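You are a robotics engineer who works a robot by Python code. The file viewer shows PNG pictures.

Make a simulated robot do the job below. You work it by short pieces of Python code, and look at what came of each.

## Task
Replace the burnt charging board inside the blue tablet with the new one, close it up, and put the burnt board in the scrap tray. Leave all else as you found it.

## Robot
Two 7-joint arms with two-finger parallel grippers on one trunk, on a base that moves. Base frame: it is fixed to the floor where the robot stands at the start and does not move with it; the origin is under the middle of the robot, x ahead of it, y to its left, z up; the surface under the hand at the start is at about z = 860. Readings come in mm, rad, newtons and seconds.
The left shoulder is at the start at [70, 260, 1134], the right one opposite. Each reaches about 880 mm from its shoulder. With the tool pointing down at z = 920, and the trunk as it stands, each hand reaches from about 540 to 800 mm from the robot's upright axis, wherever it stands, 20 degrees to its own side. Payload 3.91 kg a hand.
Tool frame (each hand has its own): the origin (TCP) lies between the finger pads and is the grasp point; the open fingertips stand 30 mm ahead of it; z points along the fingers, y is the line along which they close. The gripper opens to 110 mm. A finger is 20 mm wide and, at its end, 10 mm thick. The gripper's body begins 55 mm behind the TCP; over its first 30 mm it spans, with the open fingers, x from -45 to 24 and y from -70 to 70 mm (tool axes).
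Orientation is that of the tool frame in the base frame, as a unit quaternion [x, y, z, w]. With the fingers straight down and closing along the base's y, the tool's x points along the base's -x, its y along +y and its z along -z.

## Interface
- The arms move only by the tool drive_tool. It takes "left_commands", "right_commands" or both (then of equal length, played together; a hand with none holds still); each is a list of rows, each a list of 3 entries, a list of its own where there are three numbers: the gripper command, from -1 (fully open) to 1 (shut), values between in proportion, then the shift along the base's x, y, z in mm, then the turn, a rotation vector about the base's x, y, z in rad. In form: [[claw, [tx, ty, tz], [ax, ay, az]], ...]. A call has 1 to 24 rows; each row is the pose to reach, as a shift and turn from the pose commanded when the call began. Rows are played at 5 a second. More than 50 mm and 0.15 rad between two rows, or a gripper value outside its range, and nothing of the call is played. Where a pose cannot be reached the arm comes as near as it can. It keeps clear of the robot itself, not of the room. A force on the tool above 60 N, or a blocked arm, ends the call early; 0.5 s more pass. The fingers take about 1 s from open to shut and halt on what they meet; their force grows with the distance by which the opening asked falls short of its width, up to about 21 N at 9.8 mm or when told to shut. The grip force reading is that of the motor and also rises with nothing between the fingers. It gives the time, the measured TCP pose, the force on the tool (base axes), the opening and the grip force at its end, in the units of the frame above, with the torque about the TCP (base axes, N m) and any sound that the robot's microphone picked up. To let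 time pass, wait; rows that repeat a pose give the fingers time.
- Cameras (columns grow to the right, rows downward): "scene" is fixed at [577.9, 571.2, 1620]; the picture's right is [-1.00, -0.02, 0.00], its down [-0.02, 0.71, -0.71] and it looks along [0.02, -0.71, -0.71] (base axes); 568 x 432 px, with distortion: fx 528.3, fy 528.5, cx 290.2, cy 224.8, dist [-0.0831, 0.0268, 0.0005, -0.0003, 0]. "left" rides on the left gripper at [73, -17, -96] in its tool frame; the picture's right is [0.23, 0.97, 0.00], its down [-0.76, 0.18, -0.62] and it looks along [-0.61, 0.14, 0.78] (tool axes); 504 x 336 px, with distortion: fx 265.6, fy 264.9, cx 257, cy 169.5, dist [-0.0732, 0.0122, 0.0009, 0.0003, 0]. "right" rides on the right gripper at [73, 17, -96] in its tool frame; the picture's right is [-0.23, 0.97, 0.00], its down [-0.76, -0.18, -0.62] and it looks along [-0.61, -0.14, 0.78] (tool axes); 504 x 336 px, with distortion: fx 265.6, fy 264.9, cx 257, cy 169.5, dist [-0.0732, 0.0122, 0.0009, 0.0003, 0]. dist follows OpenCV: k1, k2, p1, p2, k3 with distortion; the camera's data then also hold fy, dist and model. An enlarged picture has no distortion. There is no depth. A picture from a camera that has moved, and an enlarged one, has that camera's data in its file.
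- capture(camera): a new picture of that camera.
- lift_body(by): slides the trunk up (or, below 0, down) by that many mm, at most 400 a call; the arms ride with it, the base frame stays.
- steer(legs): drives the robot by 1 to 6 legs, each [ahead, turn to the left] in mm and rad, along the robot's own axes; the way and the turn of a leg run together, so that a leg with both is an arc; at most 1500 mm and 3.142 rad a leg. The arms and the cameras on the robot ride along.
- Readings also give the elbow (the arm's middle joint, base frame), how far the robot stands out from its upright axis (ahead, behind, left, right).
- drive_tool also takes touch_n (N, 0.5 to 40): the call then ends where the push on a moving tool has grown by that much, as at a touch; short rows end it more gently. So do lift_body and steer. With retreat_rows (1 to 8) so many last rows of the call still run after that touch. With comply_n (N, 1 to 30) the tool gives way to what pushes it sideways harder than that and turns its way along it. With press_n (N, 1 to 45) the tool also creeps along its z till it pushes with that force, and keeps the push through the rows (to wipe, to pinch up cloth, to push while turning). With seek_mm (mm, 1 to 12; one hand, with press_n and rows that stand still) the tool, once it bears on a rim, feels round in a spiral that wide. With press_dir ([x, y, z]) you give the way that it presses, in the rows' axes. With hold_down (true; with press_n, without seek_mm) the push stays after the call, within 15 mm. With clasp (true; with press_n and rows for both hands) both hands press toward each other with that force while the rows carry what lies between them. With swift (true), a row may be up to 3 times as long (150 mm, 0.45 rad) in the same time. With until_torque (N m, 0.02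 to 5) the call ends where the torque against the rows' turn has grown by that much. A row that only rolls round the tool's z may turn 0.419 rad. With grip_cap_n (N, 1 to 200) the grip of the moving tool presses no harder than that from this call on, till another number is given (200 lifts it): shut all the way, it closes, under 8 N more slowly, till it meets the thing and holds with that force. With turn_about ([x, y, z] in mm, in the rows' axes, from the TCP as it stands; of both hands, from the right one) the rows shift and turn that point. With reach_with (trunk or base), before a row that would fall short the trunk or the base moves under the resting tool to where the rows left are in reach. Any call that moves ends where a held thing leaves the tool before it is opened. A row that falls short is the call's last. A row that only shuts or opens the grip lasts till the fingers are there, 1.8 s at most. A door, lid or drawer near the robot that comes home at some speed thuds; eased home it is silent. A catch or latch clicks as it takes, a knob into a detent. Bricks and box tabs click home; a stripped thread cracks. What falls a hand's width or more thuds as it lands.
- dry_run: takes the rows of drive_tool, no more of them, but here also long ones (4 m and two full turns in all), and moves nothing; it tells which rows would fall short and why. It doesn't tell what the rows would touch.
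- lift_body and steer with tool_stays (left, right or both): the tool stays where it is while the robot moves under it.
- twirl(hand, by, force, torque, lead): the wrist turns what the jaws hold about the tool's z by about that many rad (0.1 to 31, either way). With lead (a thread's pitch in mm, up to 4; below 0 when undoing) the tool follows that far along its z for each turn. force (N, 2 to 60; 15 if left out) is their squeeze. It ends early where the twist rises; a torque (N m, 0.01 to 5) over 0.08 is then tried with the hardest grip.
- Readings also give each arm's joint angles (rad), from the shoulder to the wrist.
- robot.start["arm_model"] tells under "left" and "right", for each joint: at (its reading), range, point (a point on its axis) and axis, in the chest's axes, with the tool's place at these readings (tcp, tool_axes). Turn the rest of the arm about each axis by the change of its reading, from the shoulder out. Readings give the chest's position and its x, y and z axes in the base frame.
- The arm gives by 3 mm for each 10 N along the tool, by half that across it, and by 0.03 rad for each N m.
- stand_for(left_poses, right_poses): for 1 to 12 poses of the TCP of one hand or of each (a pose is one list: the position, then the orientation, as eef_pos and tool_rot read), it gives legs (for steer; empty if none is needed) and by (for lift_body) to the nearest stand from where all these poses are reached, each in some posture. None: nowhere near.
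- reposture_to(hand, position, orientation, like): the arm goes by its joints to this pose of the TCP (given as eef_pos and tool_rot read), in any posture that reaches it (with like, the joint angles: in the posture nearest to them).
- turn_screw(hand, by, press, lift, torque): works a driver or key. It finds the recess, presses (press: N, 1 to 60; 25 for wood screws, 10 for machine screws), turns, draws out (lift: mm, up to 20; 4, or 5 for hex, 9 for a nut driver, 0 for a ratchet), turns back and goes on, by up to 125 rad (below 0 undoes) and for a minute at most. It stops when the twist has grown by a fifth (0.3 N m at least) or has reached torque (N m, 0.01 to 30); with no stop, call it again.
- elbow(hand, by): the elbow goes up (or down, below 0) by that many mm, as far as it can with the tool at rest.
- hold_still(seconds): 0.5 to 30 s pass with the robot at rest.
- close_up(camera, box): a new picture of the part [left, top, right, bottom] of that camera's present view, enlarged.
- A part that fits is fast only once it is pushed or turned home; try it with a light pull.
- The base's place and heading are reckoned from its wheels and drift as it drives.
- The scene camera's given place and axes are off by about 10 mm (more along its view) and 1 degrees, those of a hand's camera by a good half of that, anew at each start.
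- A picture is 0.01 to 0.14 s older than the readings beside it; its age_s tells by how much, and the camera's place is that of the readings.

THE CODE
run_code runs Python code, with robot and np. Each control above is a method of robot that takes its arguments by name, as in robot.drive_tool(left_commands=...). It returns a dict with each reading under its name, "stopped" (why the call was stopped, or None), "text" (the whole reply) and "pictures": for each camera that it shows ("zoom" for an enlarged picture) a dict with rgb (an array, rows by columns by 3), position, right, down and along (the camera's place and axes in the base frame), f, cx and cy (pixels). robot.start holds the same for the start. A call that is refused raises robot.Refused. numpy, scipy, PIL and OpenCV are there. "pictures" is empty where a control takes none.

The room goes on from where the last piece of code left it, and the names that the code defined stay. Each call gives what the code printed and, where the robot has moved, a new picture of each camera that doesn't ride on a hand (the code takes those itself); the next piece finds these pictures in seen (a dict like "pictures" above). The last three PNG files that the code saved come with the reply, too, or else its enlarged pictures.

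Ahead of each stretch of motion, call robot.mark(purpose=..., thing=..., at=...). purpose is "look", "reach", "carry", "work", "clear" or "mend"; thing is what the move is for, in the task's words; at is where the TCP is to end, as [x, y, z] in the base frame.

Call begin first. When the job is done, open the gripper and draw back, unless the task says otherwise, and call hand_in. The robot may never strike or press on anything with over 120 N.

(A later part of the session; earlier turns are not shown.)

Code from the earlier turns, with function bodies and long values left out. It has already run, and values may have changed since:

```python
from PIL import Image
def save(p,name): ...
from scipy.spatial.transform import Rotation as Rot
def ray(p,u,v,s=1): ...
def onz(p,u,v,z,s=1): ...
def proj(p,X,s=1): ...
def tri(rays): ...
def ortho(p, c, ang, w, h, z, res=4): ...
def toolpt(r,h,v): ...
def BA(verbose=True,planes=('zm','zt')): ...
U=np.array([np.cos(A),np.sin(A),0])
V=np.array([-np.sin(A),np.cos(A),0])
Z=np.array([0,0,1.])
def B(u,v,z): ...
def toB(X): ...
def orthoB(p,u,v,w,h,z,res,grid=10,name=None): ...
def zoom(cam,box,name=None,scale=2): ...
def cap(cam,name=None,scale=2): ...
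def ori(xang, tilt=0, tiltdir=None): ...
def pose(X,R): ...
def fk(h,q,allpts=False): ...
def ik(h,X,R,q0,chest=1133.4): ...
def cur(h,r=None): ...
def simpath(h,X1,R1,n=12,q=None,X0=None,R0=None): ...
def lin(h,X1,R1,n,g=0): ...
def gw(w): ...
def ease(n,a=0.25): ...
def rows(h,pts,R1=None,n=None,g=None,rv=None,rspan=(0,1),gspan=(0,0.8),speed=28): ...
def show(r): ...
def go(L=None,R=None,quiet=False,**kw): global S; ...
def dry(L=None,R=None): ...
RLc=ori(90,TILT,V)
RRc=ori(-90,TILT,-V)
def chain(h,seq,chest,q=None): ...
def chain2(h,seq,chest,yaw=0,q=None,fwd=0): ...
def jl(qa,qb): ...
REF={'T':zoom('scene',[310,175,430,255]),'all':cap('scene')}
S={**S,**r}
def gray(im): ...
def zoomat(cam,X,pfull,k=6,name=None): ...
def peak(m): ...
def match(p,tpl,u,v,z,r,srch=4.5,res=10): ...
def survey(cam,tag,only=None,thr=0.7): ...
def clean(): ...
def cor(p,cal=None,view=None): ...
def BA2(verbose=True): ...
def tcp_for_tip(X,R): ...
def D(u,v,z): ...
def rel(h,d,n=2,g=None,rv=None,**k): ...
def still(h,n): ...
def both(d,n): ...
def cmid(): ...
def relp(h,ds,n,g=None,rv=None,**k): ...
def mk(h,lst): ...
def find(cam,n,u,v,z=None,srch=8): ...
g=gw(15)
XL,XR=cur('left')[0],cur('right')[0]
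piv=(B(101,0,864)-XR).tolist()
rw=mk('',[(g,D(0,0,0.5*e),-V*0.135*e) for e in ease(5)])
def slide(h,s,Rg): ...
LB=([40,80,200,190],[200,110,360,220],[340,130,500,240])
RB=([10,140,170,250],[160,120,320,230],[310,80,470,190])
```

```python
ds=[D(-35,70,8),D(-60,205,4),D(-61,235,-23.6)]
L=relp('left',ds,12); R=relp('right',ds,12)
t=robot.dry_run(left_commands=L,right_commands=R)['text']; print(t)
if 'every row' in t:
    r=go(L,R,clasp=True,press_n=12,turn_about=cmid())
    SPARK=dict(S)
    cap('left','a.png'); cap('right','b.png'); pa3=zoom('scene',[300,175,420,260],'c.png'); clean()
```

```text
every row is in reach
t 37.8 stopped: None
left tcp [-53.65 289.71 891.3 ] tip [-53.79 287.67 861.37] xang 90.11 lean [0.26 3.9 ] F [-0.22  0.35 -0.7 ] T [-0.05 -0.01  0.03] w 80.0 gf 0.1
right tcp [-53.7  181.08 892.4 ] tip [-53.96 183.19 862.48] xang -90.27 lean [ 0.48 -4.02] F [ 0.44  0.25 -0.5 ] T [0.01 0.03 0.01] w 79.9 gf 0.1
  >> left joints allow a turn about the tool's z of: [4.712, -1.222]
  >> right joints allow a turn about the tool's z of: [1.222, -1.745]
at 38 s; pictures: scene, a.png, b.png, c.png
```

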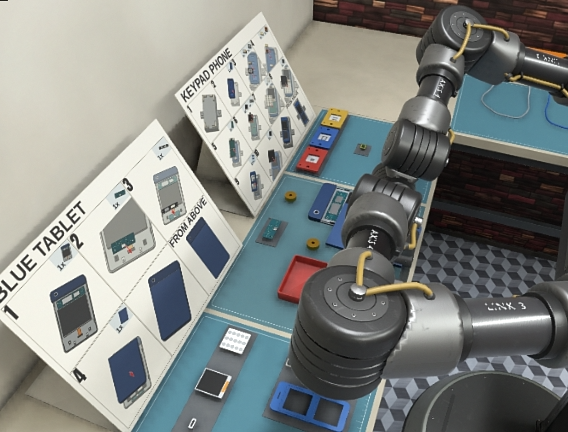

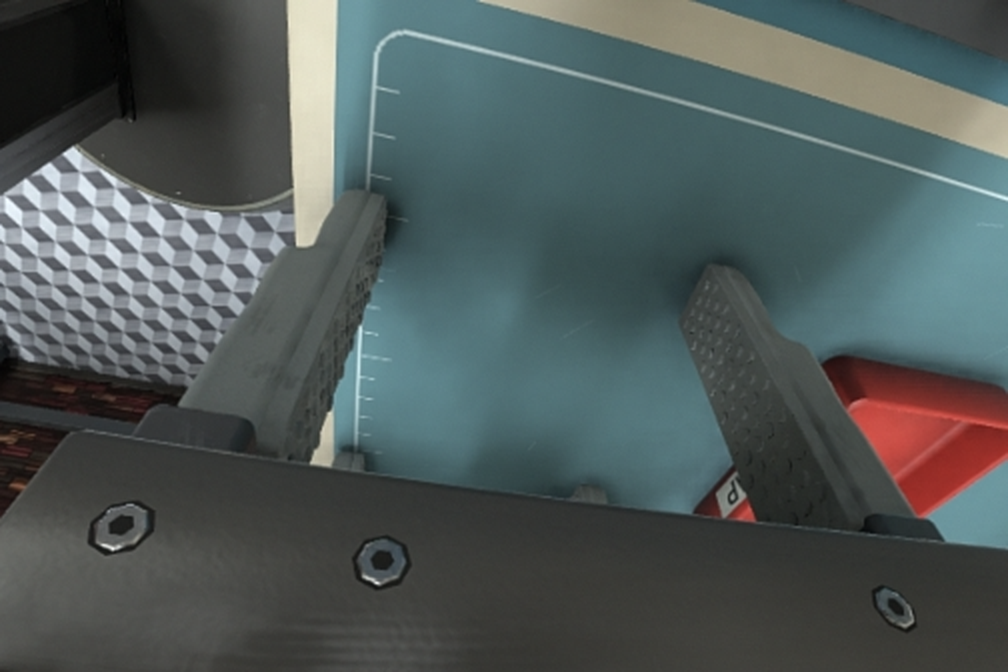

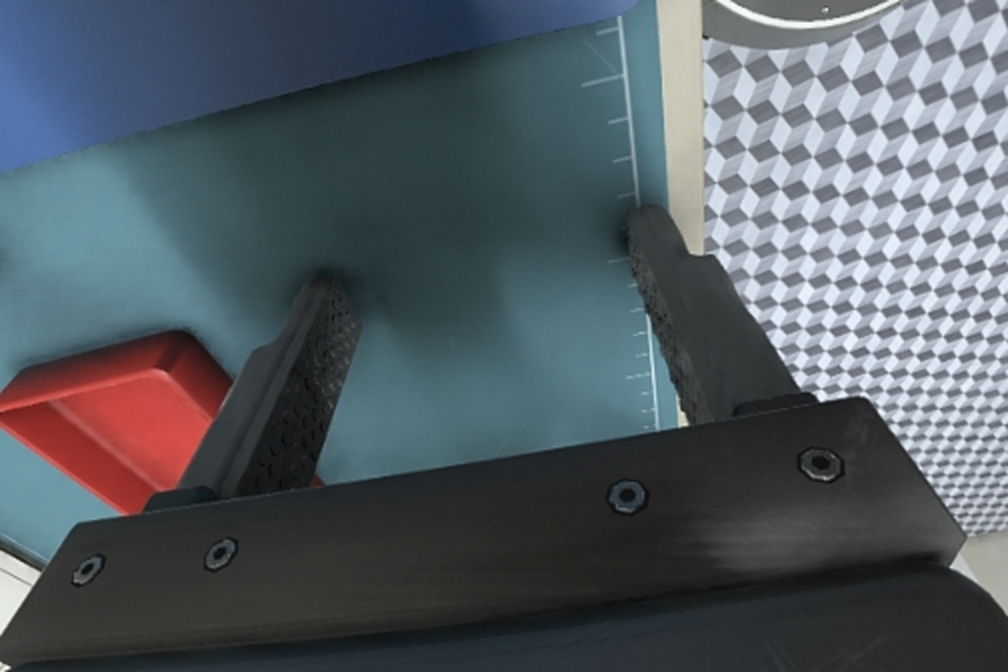

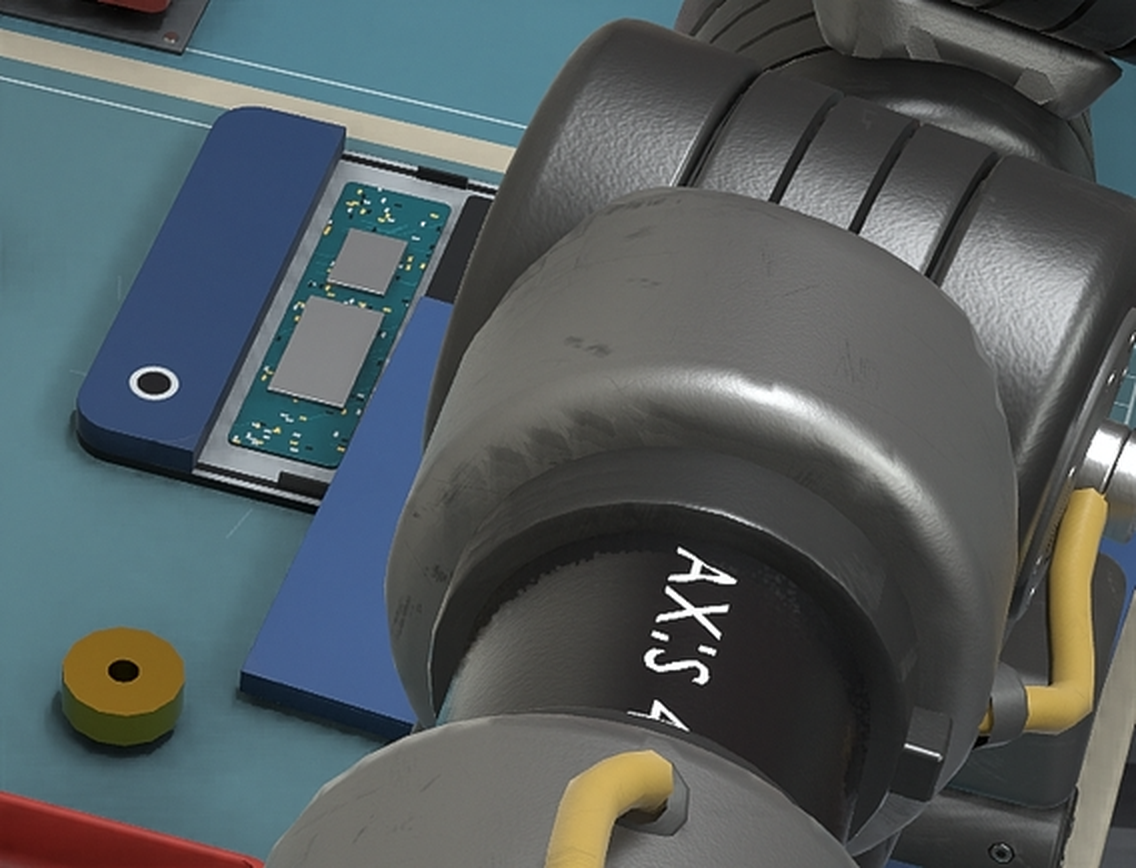

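```python
q=cor(pa3)
print('FL top',toB(onz(q,241,672,865.8,2)),'FL bottom',toB(onz(q,240,691,858.8,2)),'left edge',toB(onz(q,412,724,865.8,2)))
for z in (870,873,876): print('FR top',toB(onz(q,424,297,z,2)))
pr6=cap('right'); q=cor(pr6)
print([toB(onz(q,u,v,865.8,2)) for u,v in ((0,174),(300,93),(610,20))])
print(find('scene','cam',108,42))
zoom('scene',[385,205,445,275],'a.png'); zoom('right',[230,0,380,80],'b.png'); clean()
```

```text
FL top [ 64.85 118.17 865.8 ] FL bottom [ 65.03 117.   858.8 ] left edge [ 26.75 120.24 865.8 ]
FR top [ 59.71  -6.33 870.  ]
FR top [ 59.03  -2.98 873.  ]
FR top [ 58.35   0.38 876.  ]
[array([ 48.75, 122.69, 865.8 ]), array([-29.14, 126.27, 865.8 ]), array([-95.37, 128.69, 865.8 ])]
[ 0.99 24.24  0.07]
at 38 s; pictures: a.png, b.png
```

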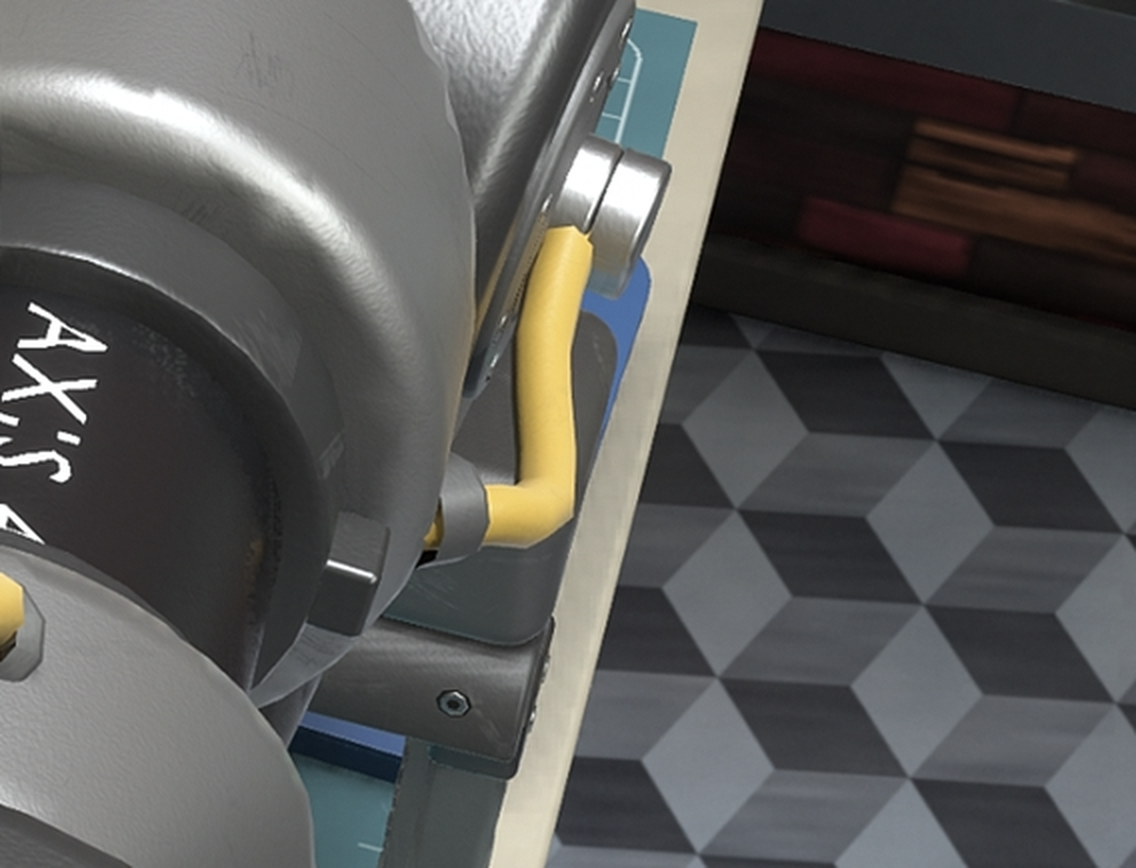

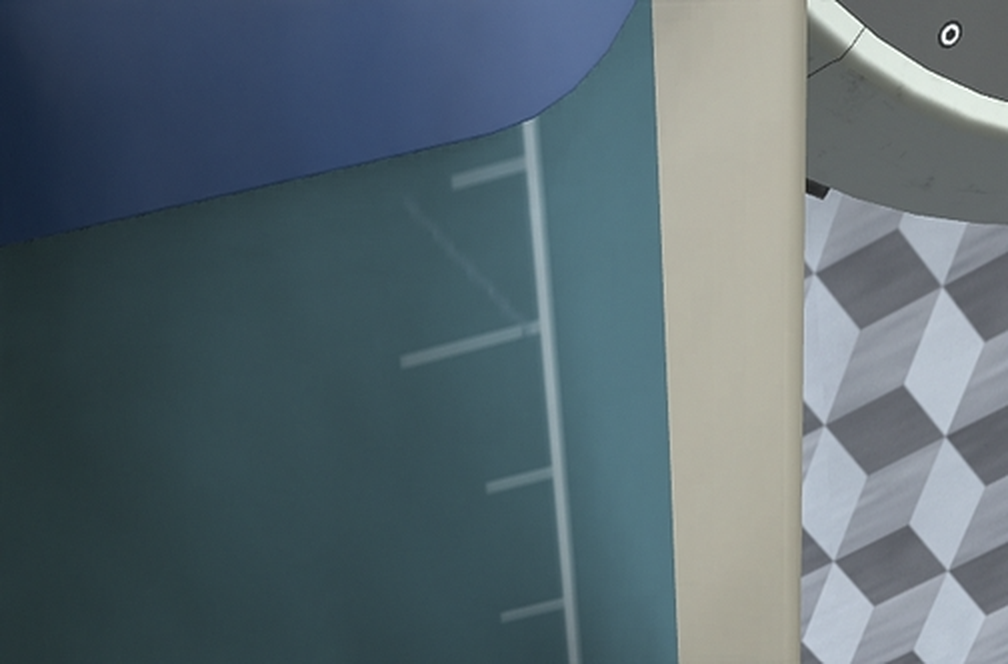

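```python
yaw=np.radians(-2.7); uh=np.cos(yaw)*U+np.sin(yaw)*V; vh=-np.sin(yaw)*U+np.cos(yaw)*V
C=B(-22.7,62.5,0)
RL=ori(90-2.7,7,vh); RR=ori(-90-2.7,1.5,-vh)
XL=tcp_for_tip(C+75*vh+862*Z,RL); XR=tcp_for_tip(C-75*vh+871.5*Z,RR)
robot.mark(purpose='mend',thing='back cover of the blue tablet',at=XL.tolist())
a,b=cur('left')[0],cur('right')[0]
L=rows('left',[a+D(2,8,24),XL+D(0,25,30),XL],RL,n=13); R=rows('right',[b+D(2,-8,24),XR+D(0,2,24),XR],RR,n=13)
print([np.round(toB(b+r[1])-[0,0,30]).tolist() for r in R])
t=robot.dry_run(left_commands=L,right_commands=R)['text']; print(t)
if 'every row' in t:
    r=go(L,R)
    pl7=cap('left','a.png'); pr7=cap('right','b.png'); pa3=zoom('scene',[300,195,420,285],'c.png'); clean()
```

```text
[[-54.0, 181.0, 865.0], [-53.0, 179.0, 874.0], [-52.0, 175.0, 885.0], [-50.0, 162.0, 889.0], [-46.0, 134.0, 891.0], [-40.0, 97.0, 893.0], [-35.0, 58.0, 894.0], [-30.0, 22.0, 895.0], [-27.0, -3.0, 895.0], [-26.0, -12.0, 895.0], [-26.0, -13.0, 884.0], [-26.0, -13.0, 874.0], [-26.0, -13.0, 871.0]]
every row is in reach
t 40.8 stopped: None
left tcp [-18.02 139.66 892.1 ] tip [-18.15 136.01 862.32] xang 87.43 lean [0.25 6.98] F [-0.03  0.73 -0.1 ] T [-0.03 -0.   -0.06] w 80.0 gf 0.1
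right tcp [-24.93 -11.54 901.4 ] tip [-24.88 -10.67 871.41] xang -92.54 lean [-0.1  -1.65] F [-0.54  0.03  0.3 ] T [ 0.02 -0.02  0.  ] w 79.9 gf 0.1
  >> left joints allow a turn about the tool's z of: [4.887, -1.222]
  >> right joints allow a turn about the tool's z of: [1.396, -4.712]
at 41 s; pictures: scene, a.png, b.png, c.png
```

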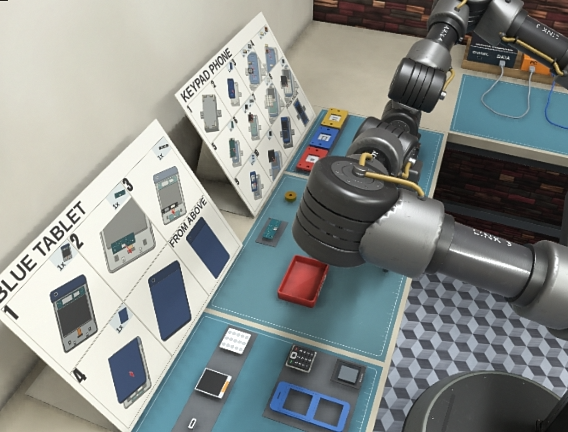

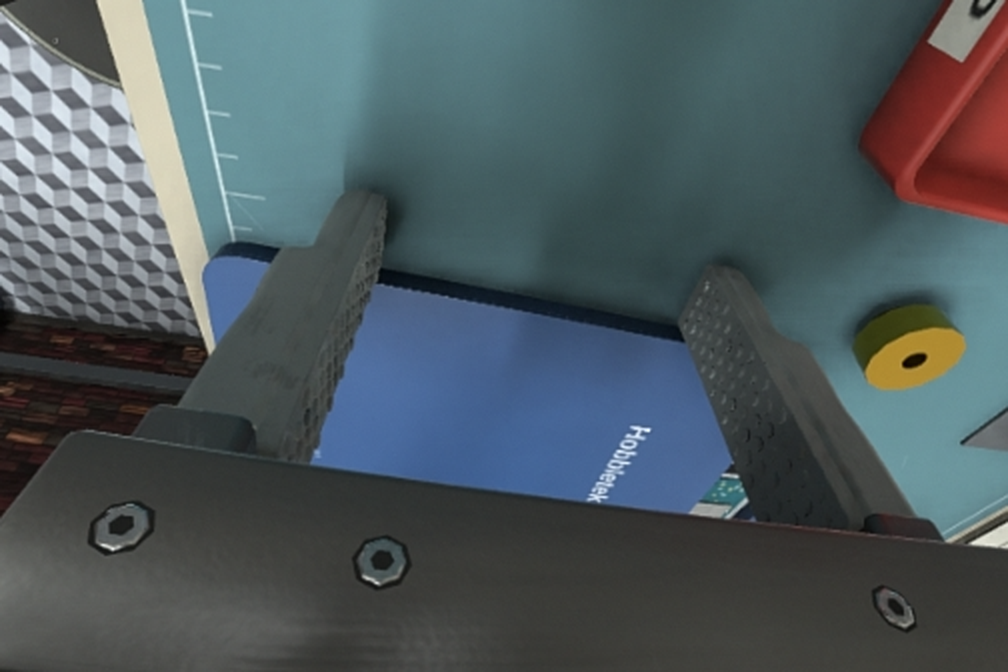

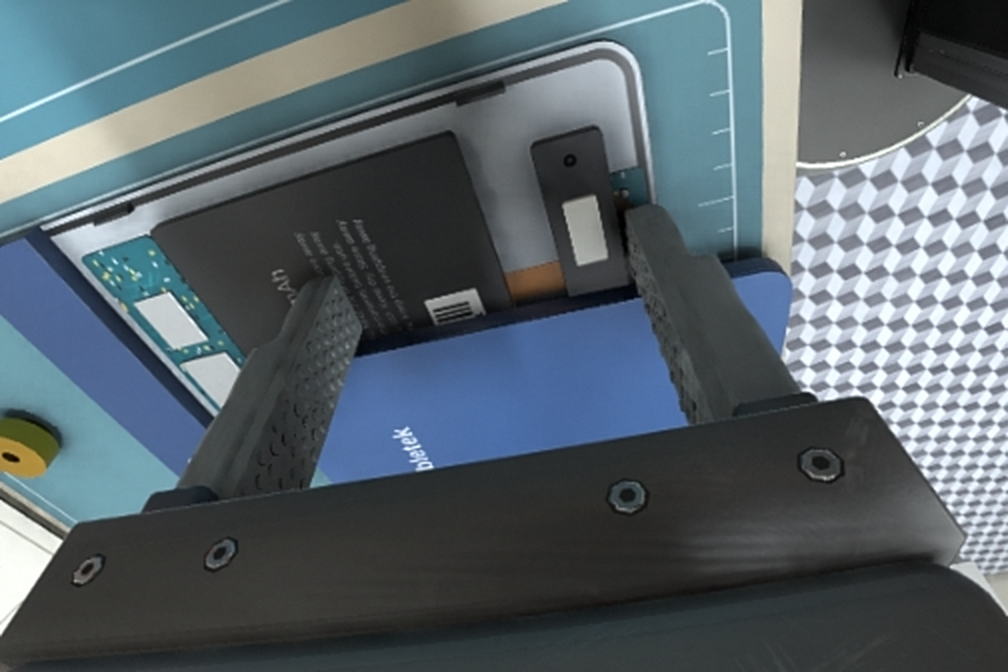

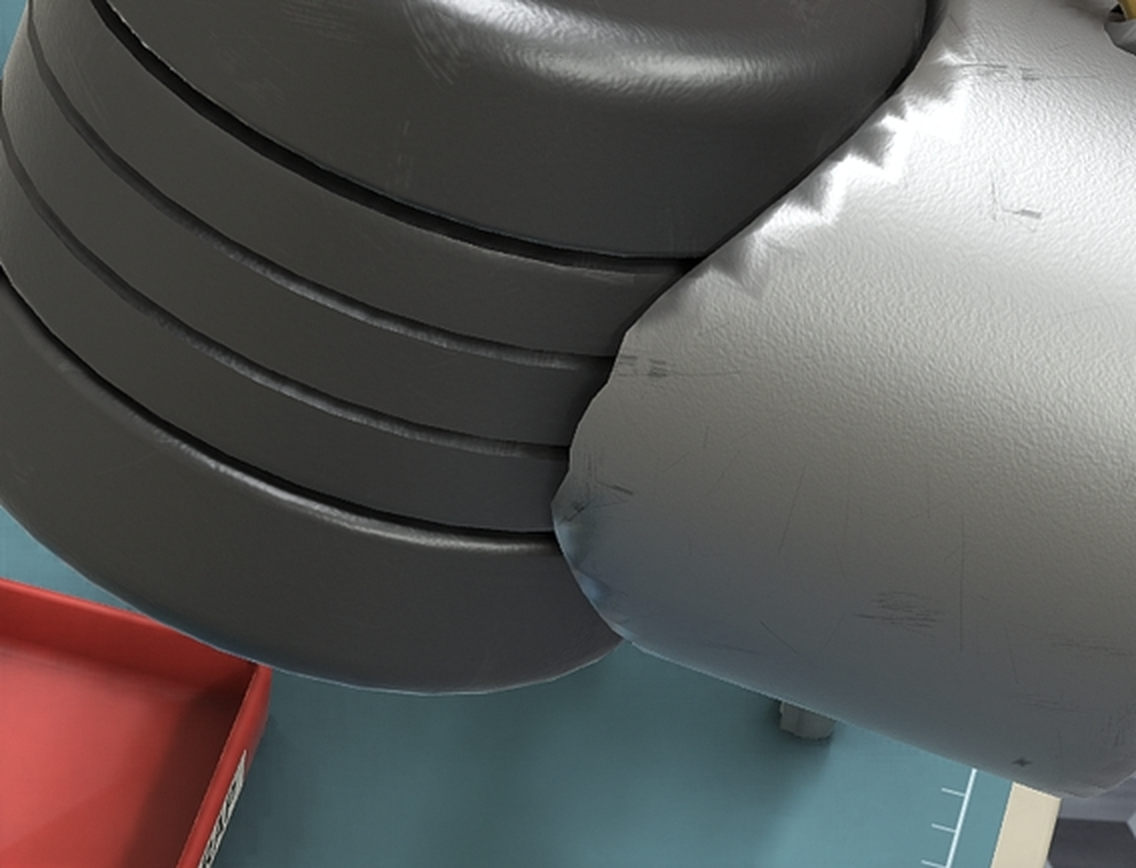

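```python
def onplane(p,u,v,P0,n,s=1):
    o,d=ray(cor(p),u,v,s); return o+d*((P0-o)@n)/(d@n)
survey('right','r7',only=['zm']); survey('left','l7',only=['zm'])
pI1=zoom('right',[240,50,360,130],'a.png'); pI2=zoom('right',[160,125,280,205],'b.png'); pI3=zoom('left',[270,120,390,200],'c.png'); pI4=zoom('right',[230,5,350,85]); clean()
for z in (866,868,870,872,874,876): print(z,proj(cor(pI2),C-60*vh+10*uh+z*Z,2))
for z in (859,862,866): print(z,proj(cor(pI3),C+60*vh+20*uh+z*Z,2))
```

```text
right r7 
left l7 
866 [[618.35 240.83]]
868 [[617.12 257.15]]
870 [[615.88 273.79]]
872 [[614.61 290.75]]
874 [[613.31 308.05]]
876 [[611.99 325.7 ]]
859 [[246.56 277.39]]
862 [[250.61 307.36]]
866 [[256.19 348.7 ]]
at 41 s; pictures: a.png, b.png, c.png
```

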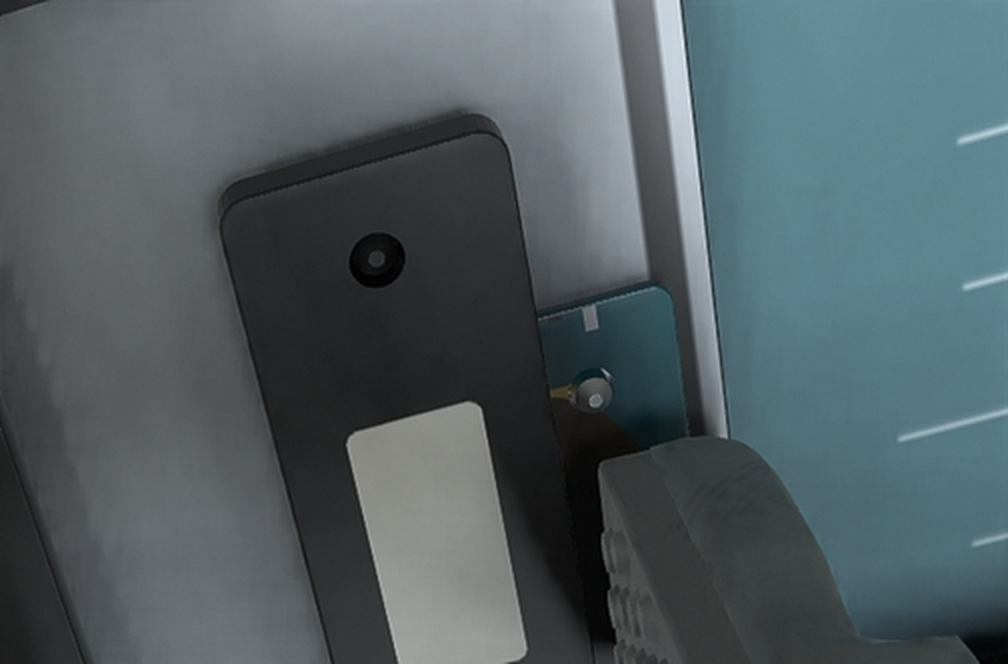

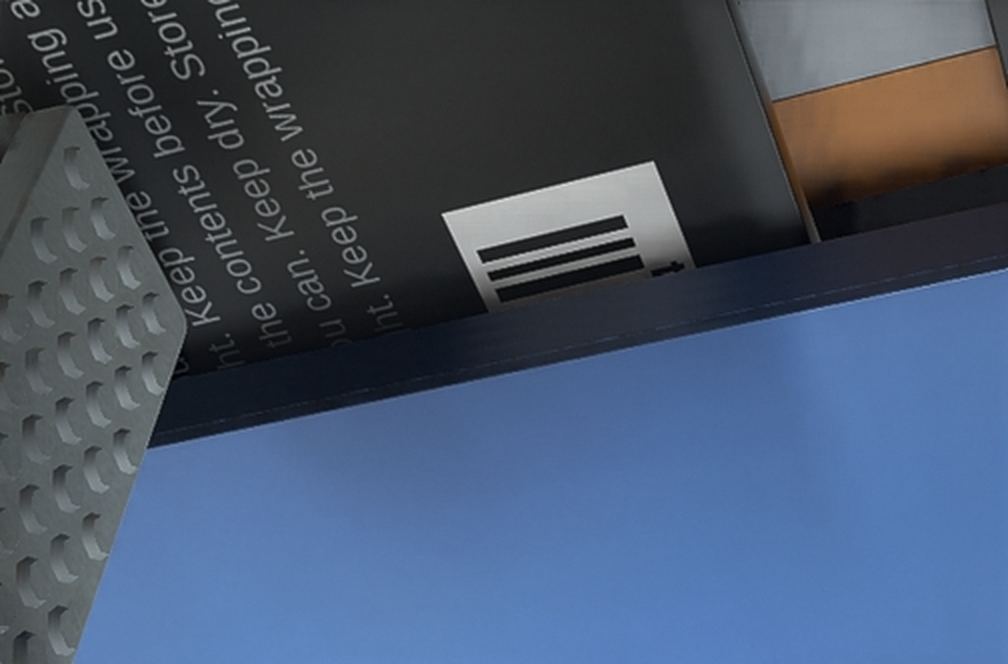

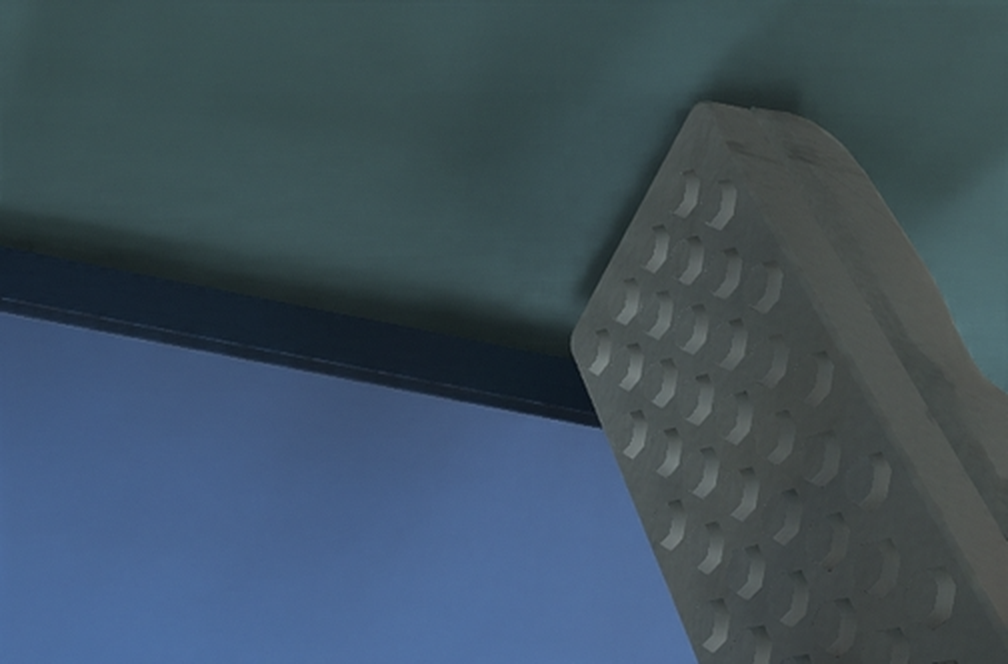

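```python
robot.mark(purpose='mend',thing='back cover of the blue tablet',at=(cur('left')[0]-5*vh).tolist())
go(rel('left',-4.6*vh-1.6*Z,2),rel('right',5.3*vh-2.0*Z,2),quiet=True)
r=go(still('left',5),still('right',5),clasp=True,press_n=20,turn_about=cmid())
zoom('right',[160,125,280,205],'b.png'); zoom('left',[270,120,390,200],'c.png'); clean()
```

```text
t 43.0 stopped: None
left tcp [-18.37 134.06 891.1 ] tip [-18.51 131.09 861.25] xang 87.27 lean [0.28 5.68] F [ 0.86 21.69  4.  ] T [ 0.49  0.07 -0.15] w 79.1 gf 0.1
right tcp [-24.3   -7.74 898.9 ] tip [-24.31  -7.66 868.9 ] xang -92.45 lean [ 0.02 -0.16] F [  0.34 -20.87   3.2 ] T [-0.57  0.05  0.19] w 80.0 gf 0.3
  >> left_mean force: [5.8, 14.02, 3.2]
  >> right_mean force: [-5.58, -14.23, 1.79]
  >> left joints allow a turn about the tool's z of: [4.887, -1.222]
  >> right joints allow a turn about the tool's z of: [1.396, -4.887]
at 43 s; pictures: scene, b.png, c.png
```

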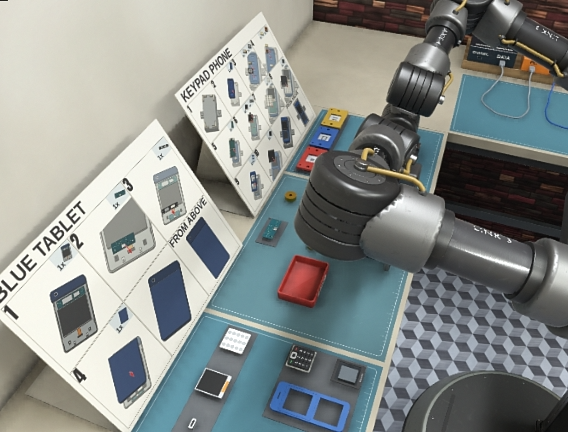

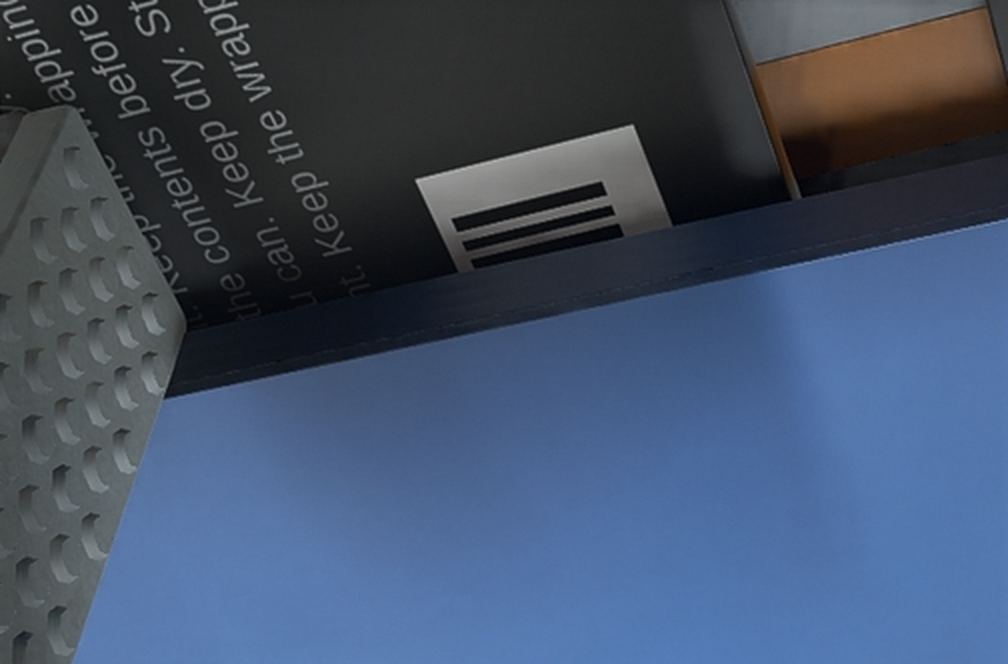

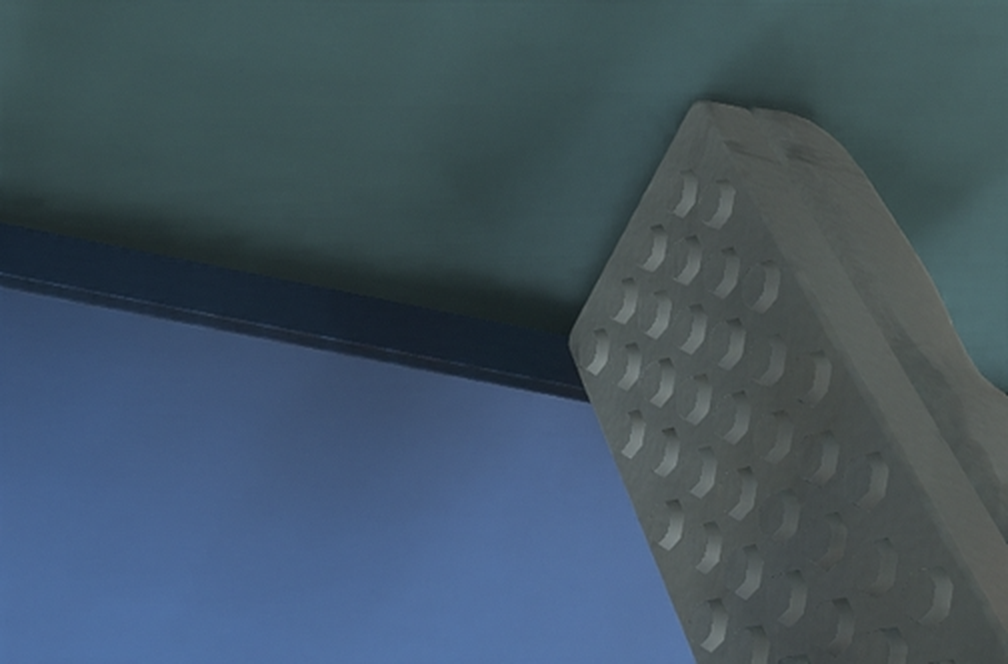

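```python
robot.mark(purpose='carry',thing='back cover of the blue tablet',at=B(-53,305,891).tolist())
rv=(Rot.from_rotvec(Z*np.radians(2.6))*Rot.from_rotvec(uh*np.radians(3.7))).as_rotvec()
ds=[D(-2,3,13),D(-29,60,14),D(-31,160,8),D(-31,171,-3.4)]
R=relp('right',ds,24,rv=rv,rspan=(0.1,0.6)); print(np.max(np.linalg.norm(np.diff([r[1] for r in R],axis=0),axis=1)))
r=go(R,R,clasp=True,press_n=20,turn_about=cmid())
SPARK=dict(S)
cap('left','a.png'); cap('right','b.png'); pa3=zoom('scene',[300,175,420,260],'c.png'); clean()
```

```text
14.48052244342953
t 48.1 stopped: None
left tcp [-53.22 267.6  893.7 ] tip [-53.28 264.76 863.83] xang 89.76 lean [0.11 5.43] F [ 1.98 16.79  7.6 ] T [-1.38  0.11  0.09] w 79.9 gf 0.0
right tcp [-52.64 190.82 897.3 ] tip [-52.56 193.58 867.43] xang -90.40 lean [-0.15 -5.27] F [ -1.27 -24.26  16.1 ] T [0.29 0.09 0.04] w 79.8 gf 0.0
  >> left joints allow a turn about the tool's z of: [2.793, -1.222]
  >> right joints allow a turn about the tool's z of: [1.222, -1.571]
at 48 s; pictures: scene, a.png, b.png, c.png
```

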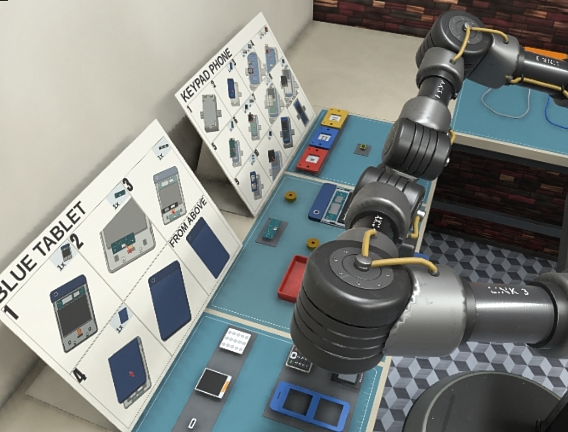

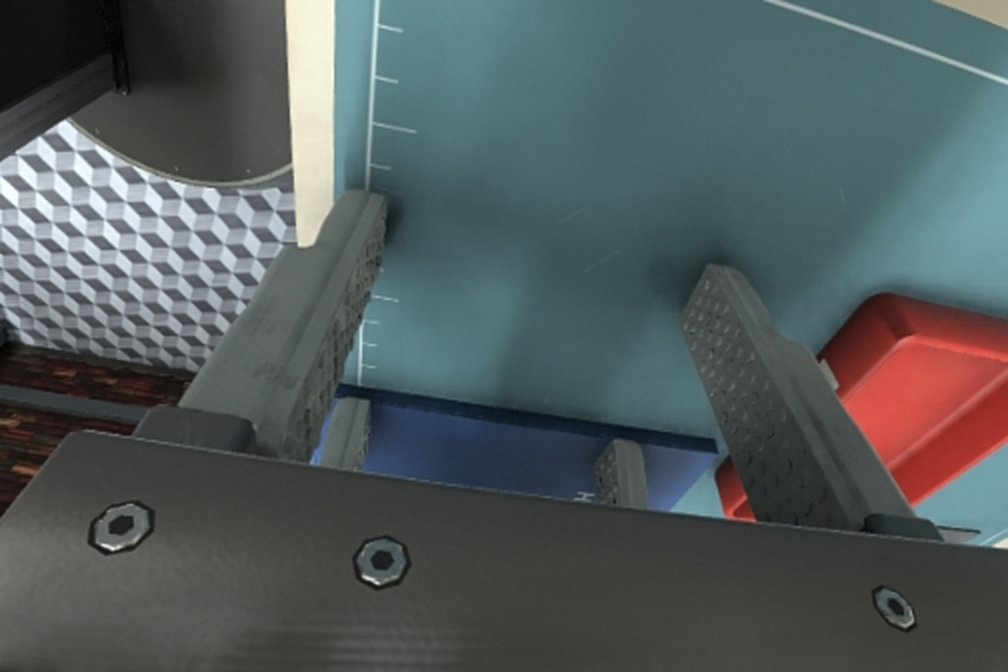

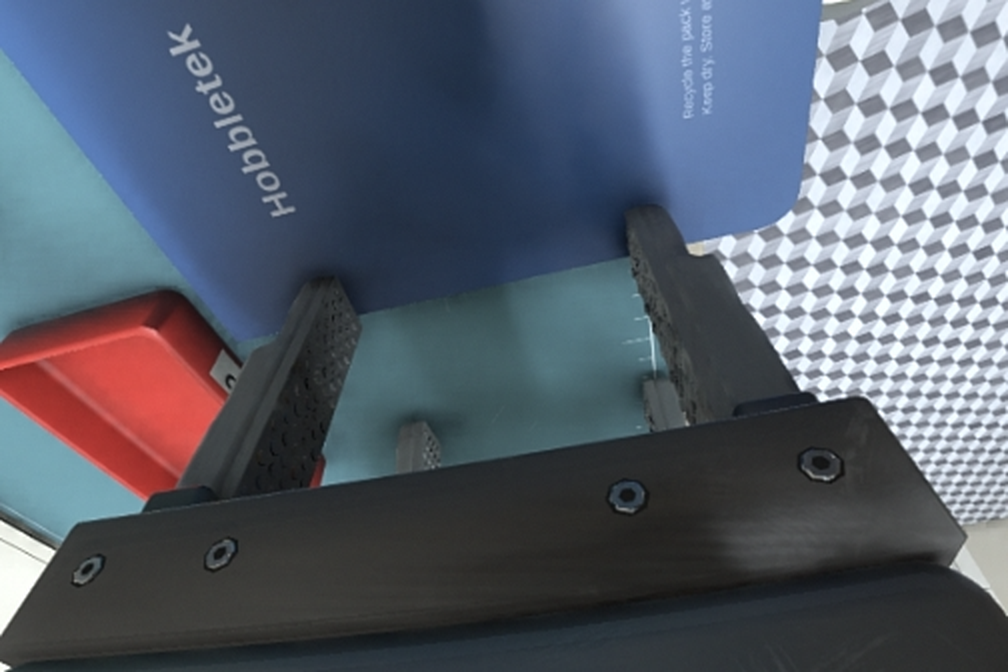

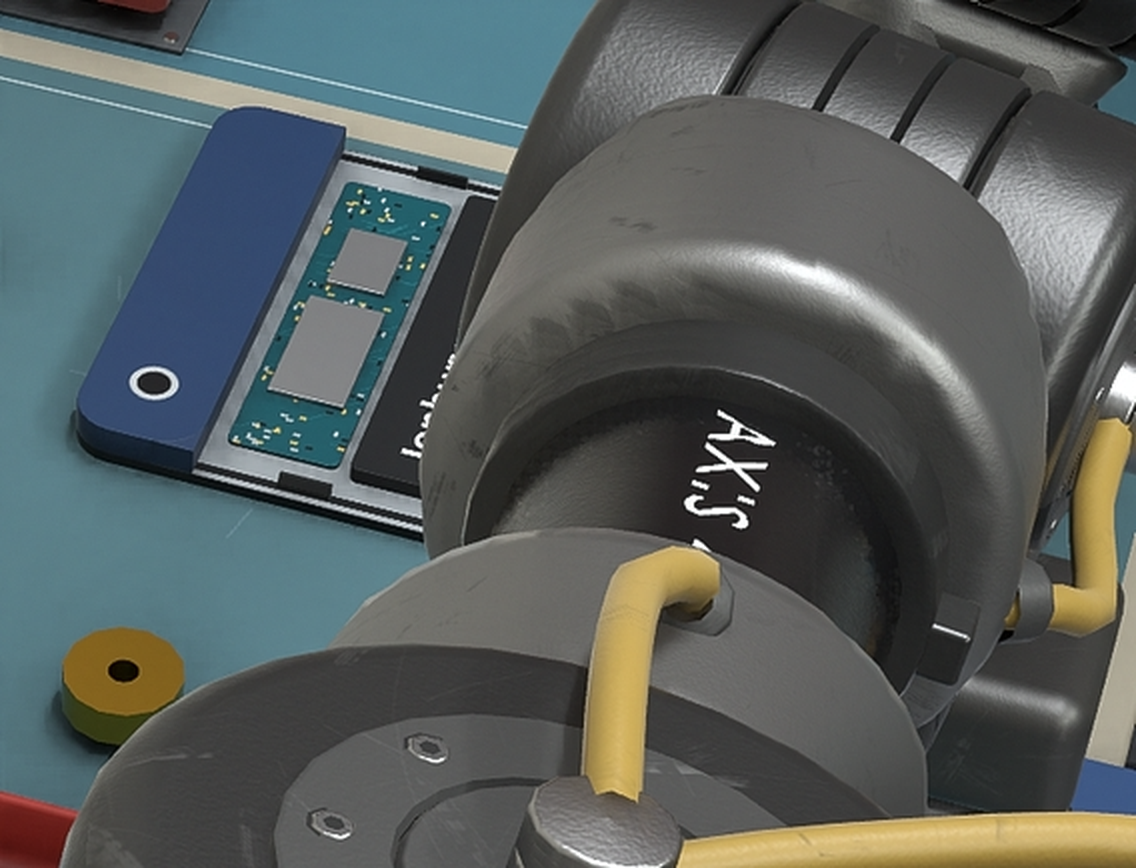

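```python
pr8=cap('right'); pl8=cap('left')
q=cor(pr8); print([toB(onz(q,u,v,867,2)) for u,v in ((0,24),(120,185),(238,341),(500,283),(740,234),(805,150),(819,20))])
q=cor(pl8); print([toB(onz(q,u,v,867,2)) for u,v in ((717,454),(400,403))])
Image.fromarray(REF['l_clasp2']['rgb']).resize((1008,672),Image.LANCZOS).save('a.png'); Image.fromarray(REF['r_clasp2']['rgb']).resize((1008,672),Image.LANCZOS).save('b.png')
print(S['left_joint angles'],S['right_joint angles'],S['chest position'],S['left_elbow'],S['right_elbow'])
```

```text
[array([ 26.21, 107.88, 867.  ]), array([ 27.04, 145.24, 867.  ]), array([ 28.71, 199.53, 867.  ]), array([-54.89, 199.37, 867.  ]), array([-121.37,  199.89,  867.  ]), array([-136.25,  178.98,  867.  ]), array([-135.98,  149.61,  867.  ])]
[array([ 27.46, 201.18, 867.  ]), array([-84.05, 203.61, 867.  ])]
[1.857, 0.648, -1.887, 2.286, -1.222, 0.066, 1.714] [1.852, -0.305, -1.833, 1.517, -1.143, 0.269, 1.77] [-0.8, -0.3, 1134.6] [534.5, 270.6, 1212.2] [327.0, -276.3, 1227.4]
at 48 s; pictures: a.png, b.png
```

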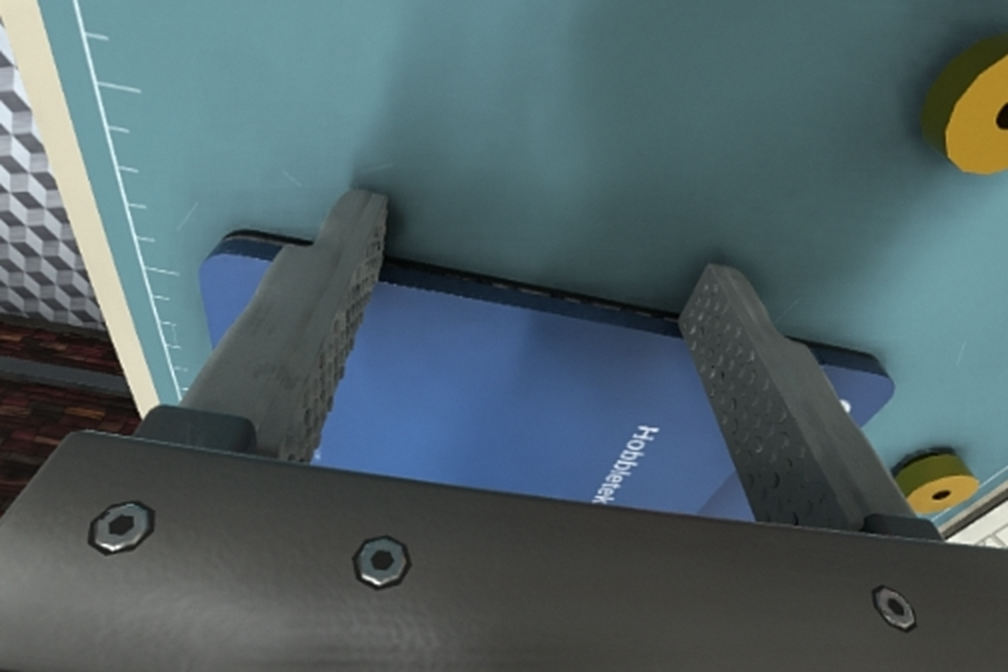

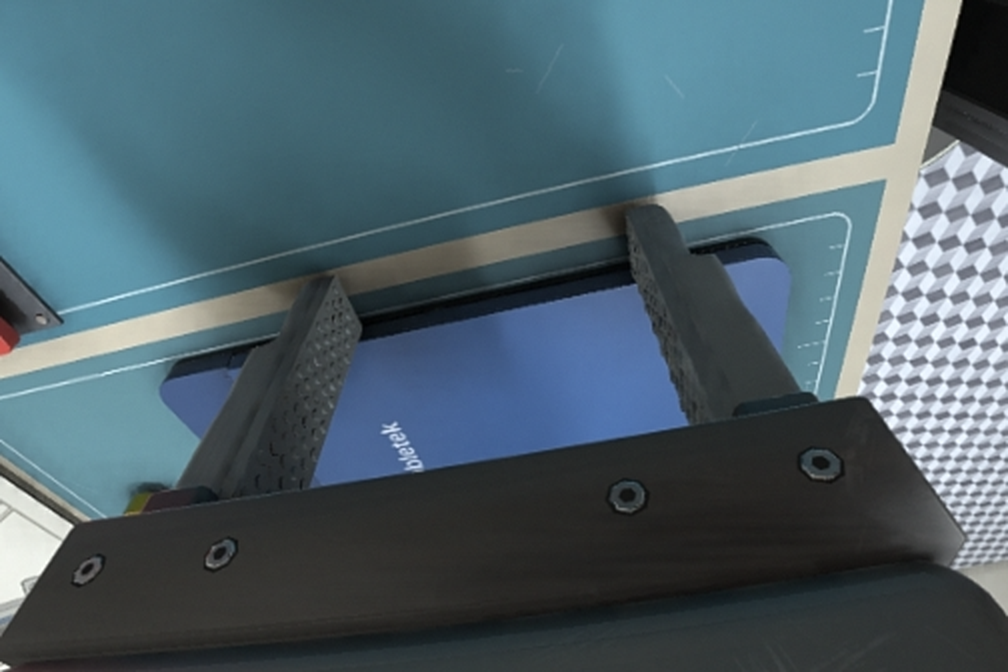

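```python
td=(-V*14+U*8); ta=np.linalg.norm(td); td=td/ta
RH=ori(-90,ta,td); RG=ori(90)
XH=tcp_for_tip(B(42,-22,879),RH); XL=B(-54,3,928)
a,b=cur('left')[0],cur('right')[0]
L=rows('left',[a+D(0,16,22),a+D(0,-30,45),XL+D(0,40,8),XL],RG,n=16,g=gw(34),gspan=(0.2,0.9),rspan=(0.2,1)); R=rows('right',[b+D(0,-18,28),b+D(25,-100,42),XH+D(-8,12,16),XH],RH,n=16,g=gw(0)-0.02,gspan=(0.2,0.9),rspan=(0.15,0.9))
print([np.round(toB(a+l[1])-toB(b+r[1])).tolist() for l,r in zip(L,R)])
t=robot.dry_run(left_commands=L,right_commands=R)['text']; print(t)
if 'every row' in t:
    robot.mark(purpose='reach',thing='speaker bar over the burnt charging board',at=XL.tolist())
    r=go(L,R)
    pl9=cap('left','a.png'); pr9=cap('right','b.png'); clean()
```

```text
[[-0.0, 80.0, -4.0], [0.0, 89.0, -5.0], [1.0, 101.0, -6.0], [-1.0, 109.0, -4.0], [-6.0, 106.0, 2.0], [-12.0, 104.0, 3.0], [-20.0, 101.0, -0.0], [-29.0, 91.0, -1.0], [-41.0, 80.0, 0.0], [-57.0, 69.0, 2.0], [-73.0, 60.0, 5.0], [-87.0, 52.0, 9.0], [-94.0, 44.0, 12.0], [-98.0, 38.0, 16.0], [-100.0, 34.0, 19.0], [-100.0, 32.0, 20.0]]
every row is in reach
t 51.7 stopped: None
left tcp [-53.19   4.53 924.2 ] tip [-53.23   5.3  894.21] xang 91.24 lean [ 0.09 -1.46] F [ 1.86  9.58 -1.7 ] T [-0.42  0.19  0.53] w 34.1 gf 0.1
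right tcp [ 44.49 -22.69 901.9 ] tip [ 40.27 -15.08 873.19] xang -89.82 lean [  8.06 -14.53] F [-1.7  -9.43  1.5 ] T [ 0.71 -0.06  0.43] w 0.0 gf 16.7
  >> left joints allow a turn about the tool's z of: [1.92, -1.047]
  >> right joints allow a turn about the tool's z of: [1.92, -4.538]
at 52 s; pictures: scene, a.png, b.png
```

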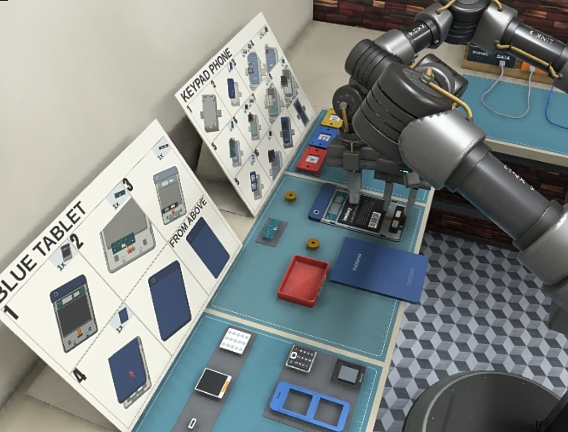

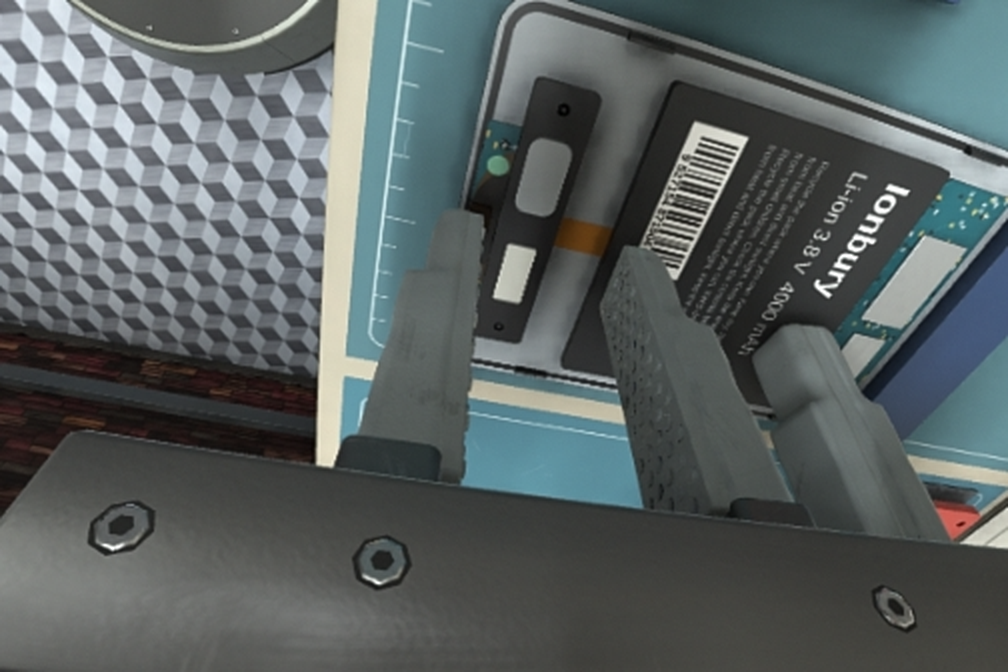

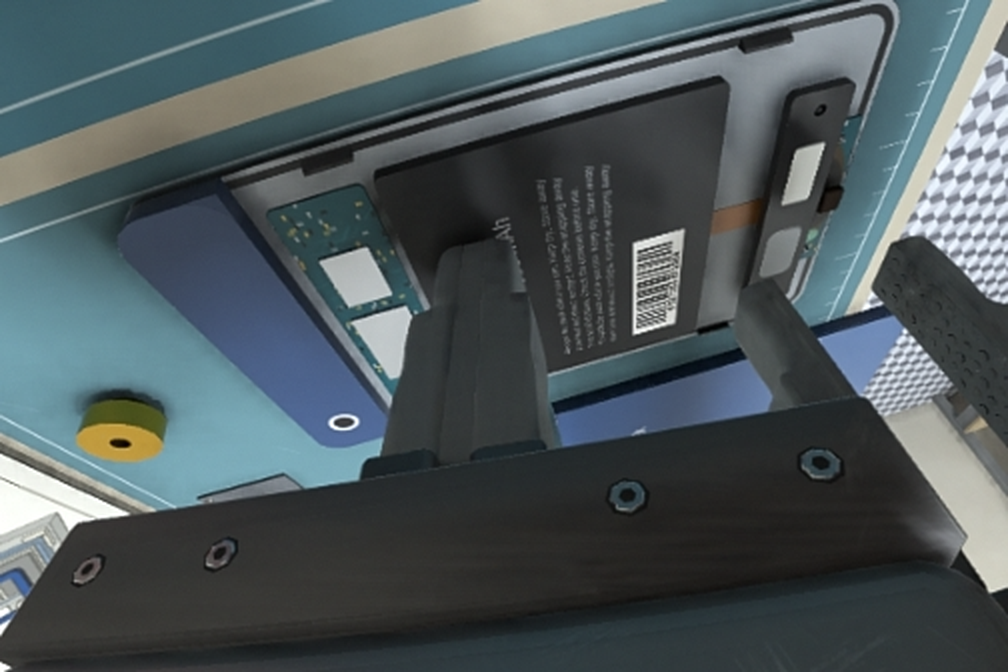

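```python
survey('right','r9',only=['zm']); survey('left','l9',only=['zm'])
pJ1=zoom('left',[205,30,335,115],'a.png'); pJ2=zoom('left',[200,100,330,185],'b.png'); pJ3=zoom('right',[330,25,480,145],'c.png'); pJ4=zoom('scene',[325,180,420,252]); clean()
```

```text
right r9 
left l9
at 52 s; pictures: a.png, b.png, c.png
```

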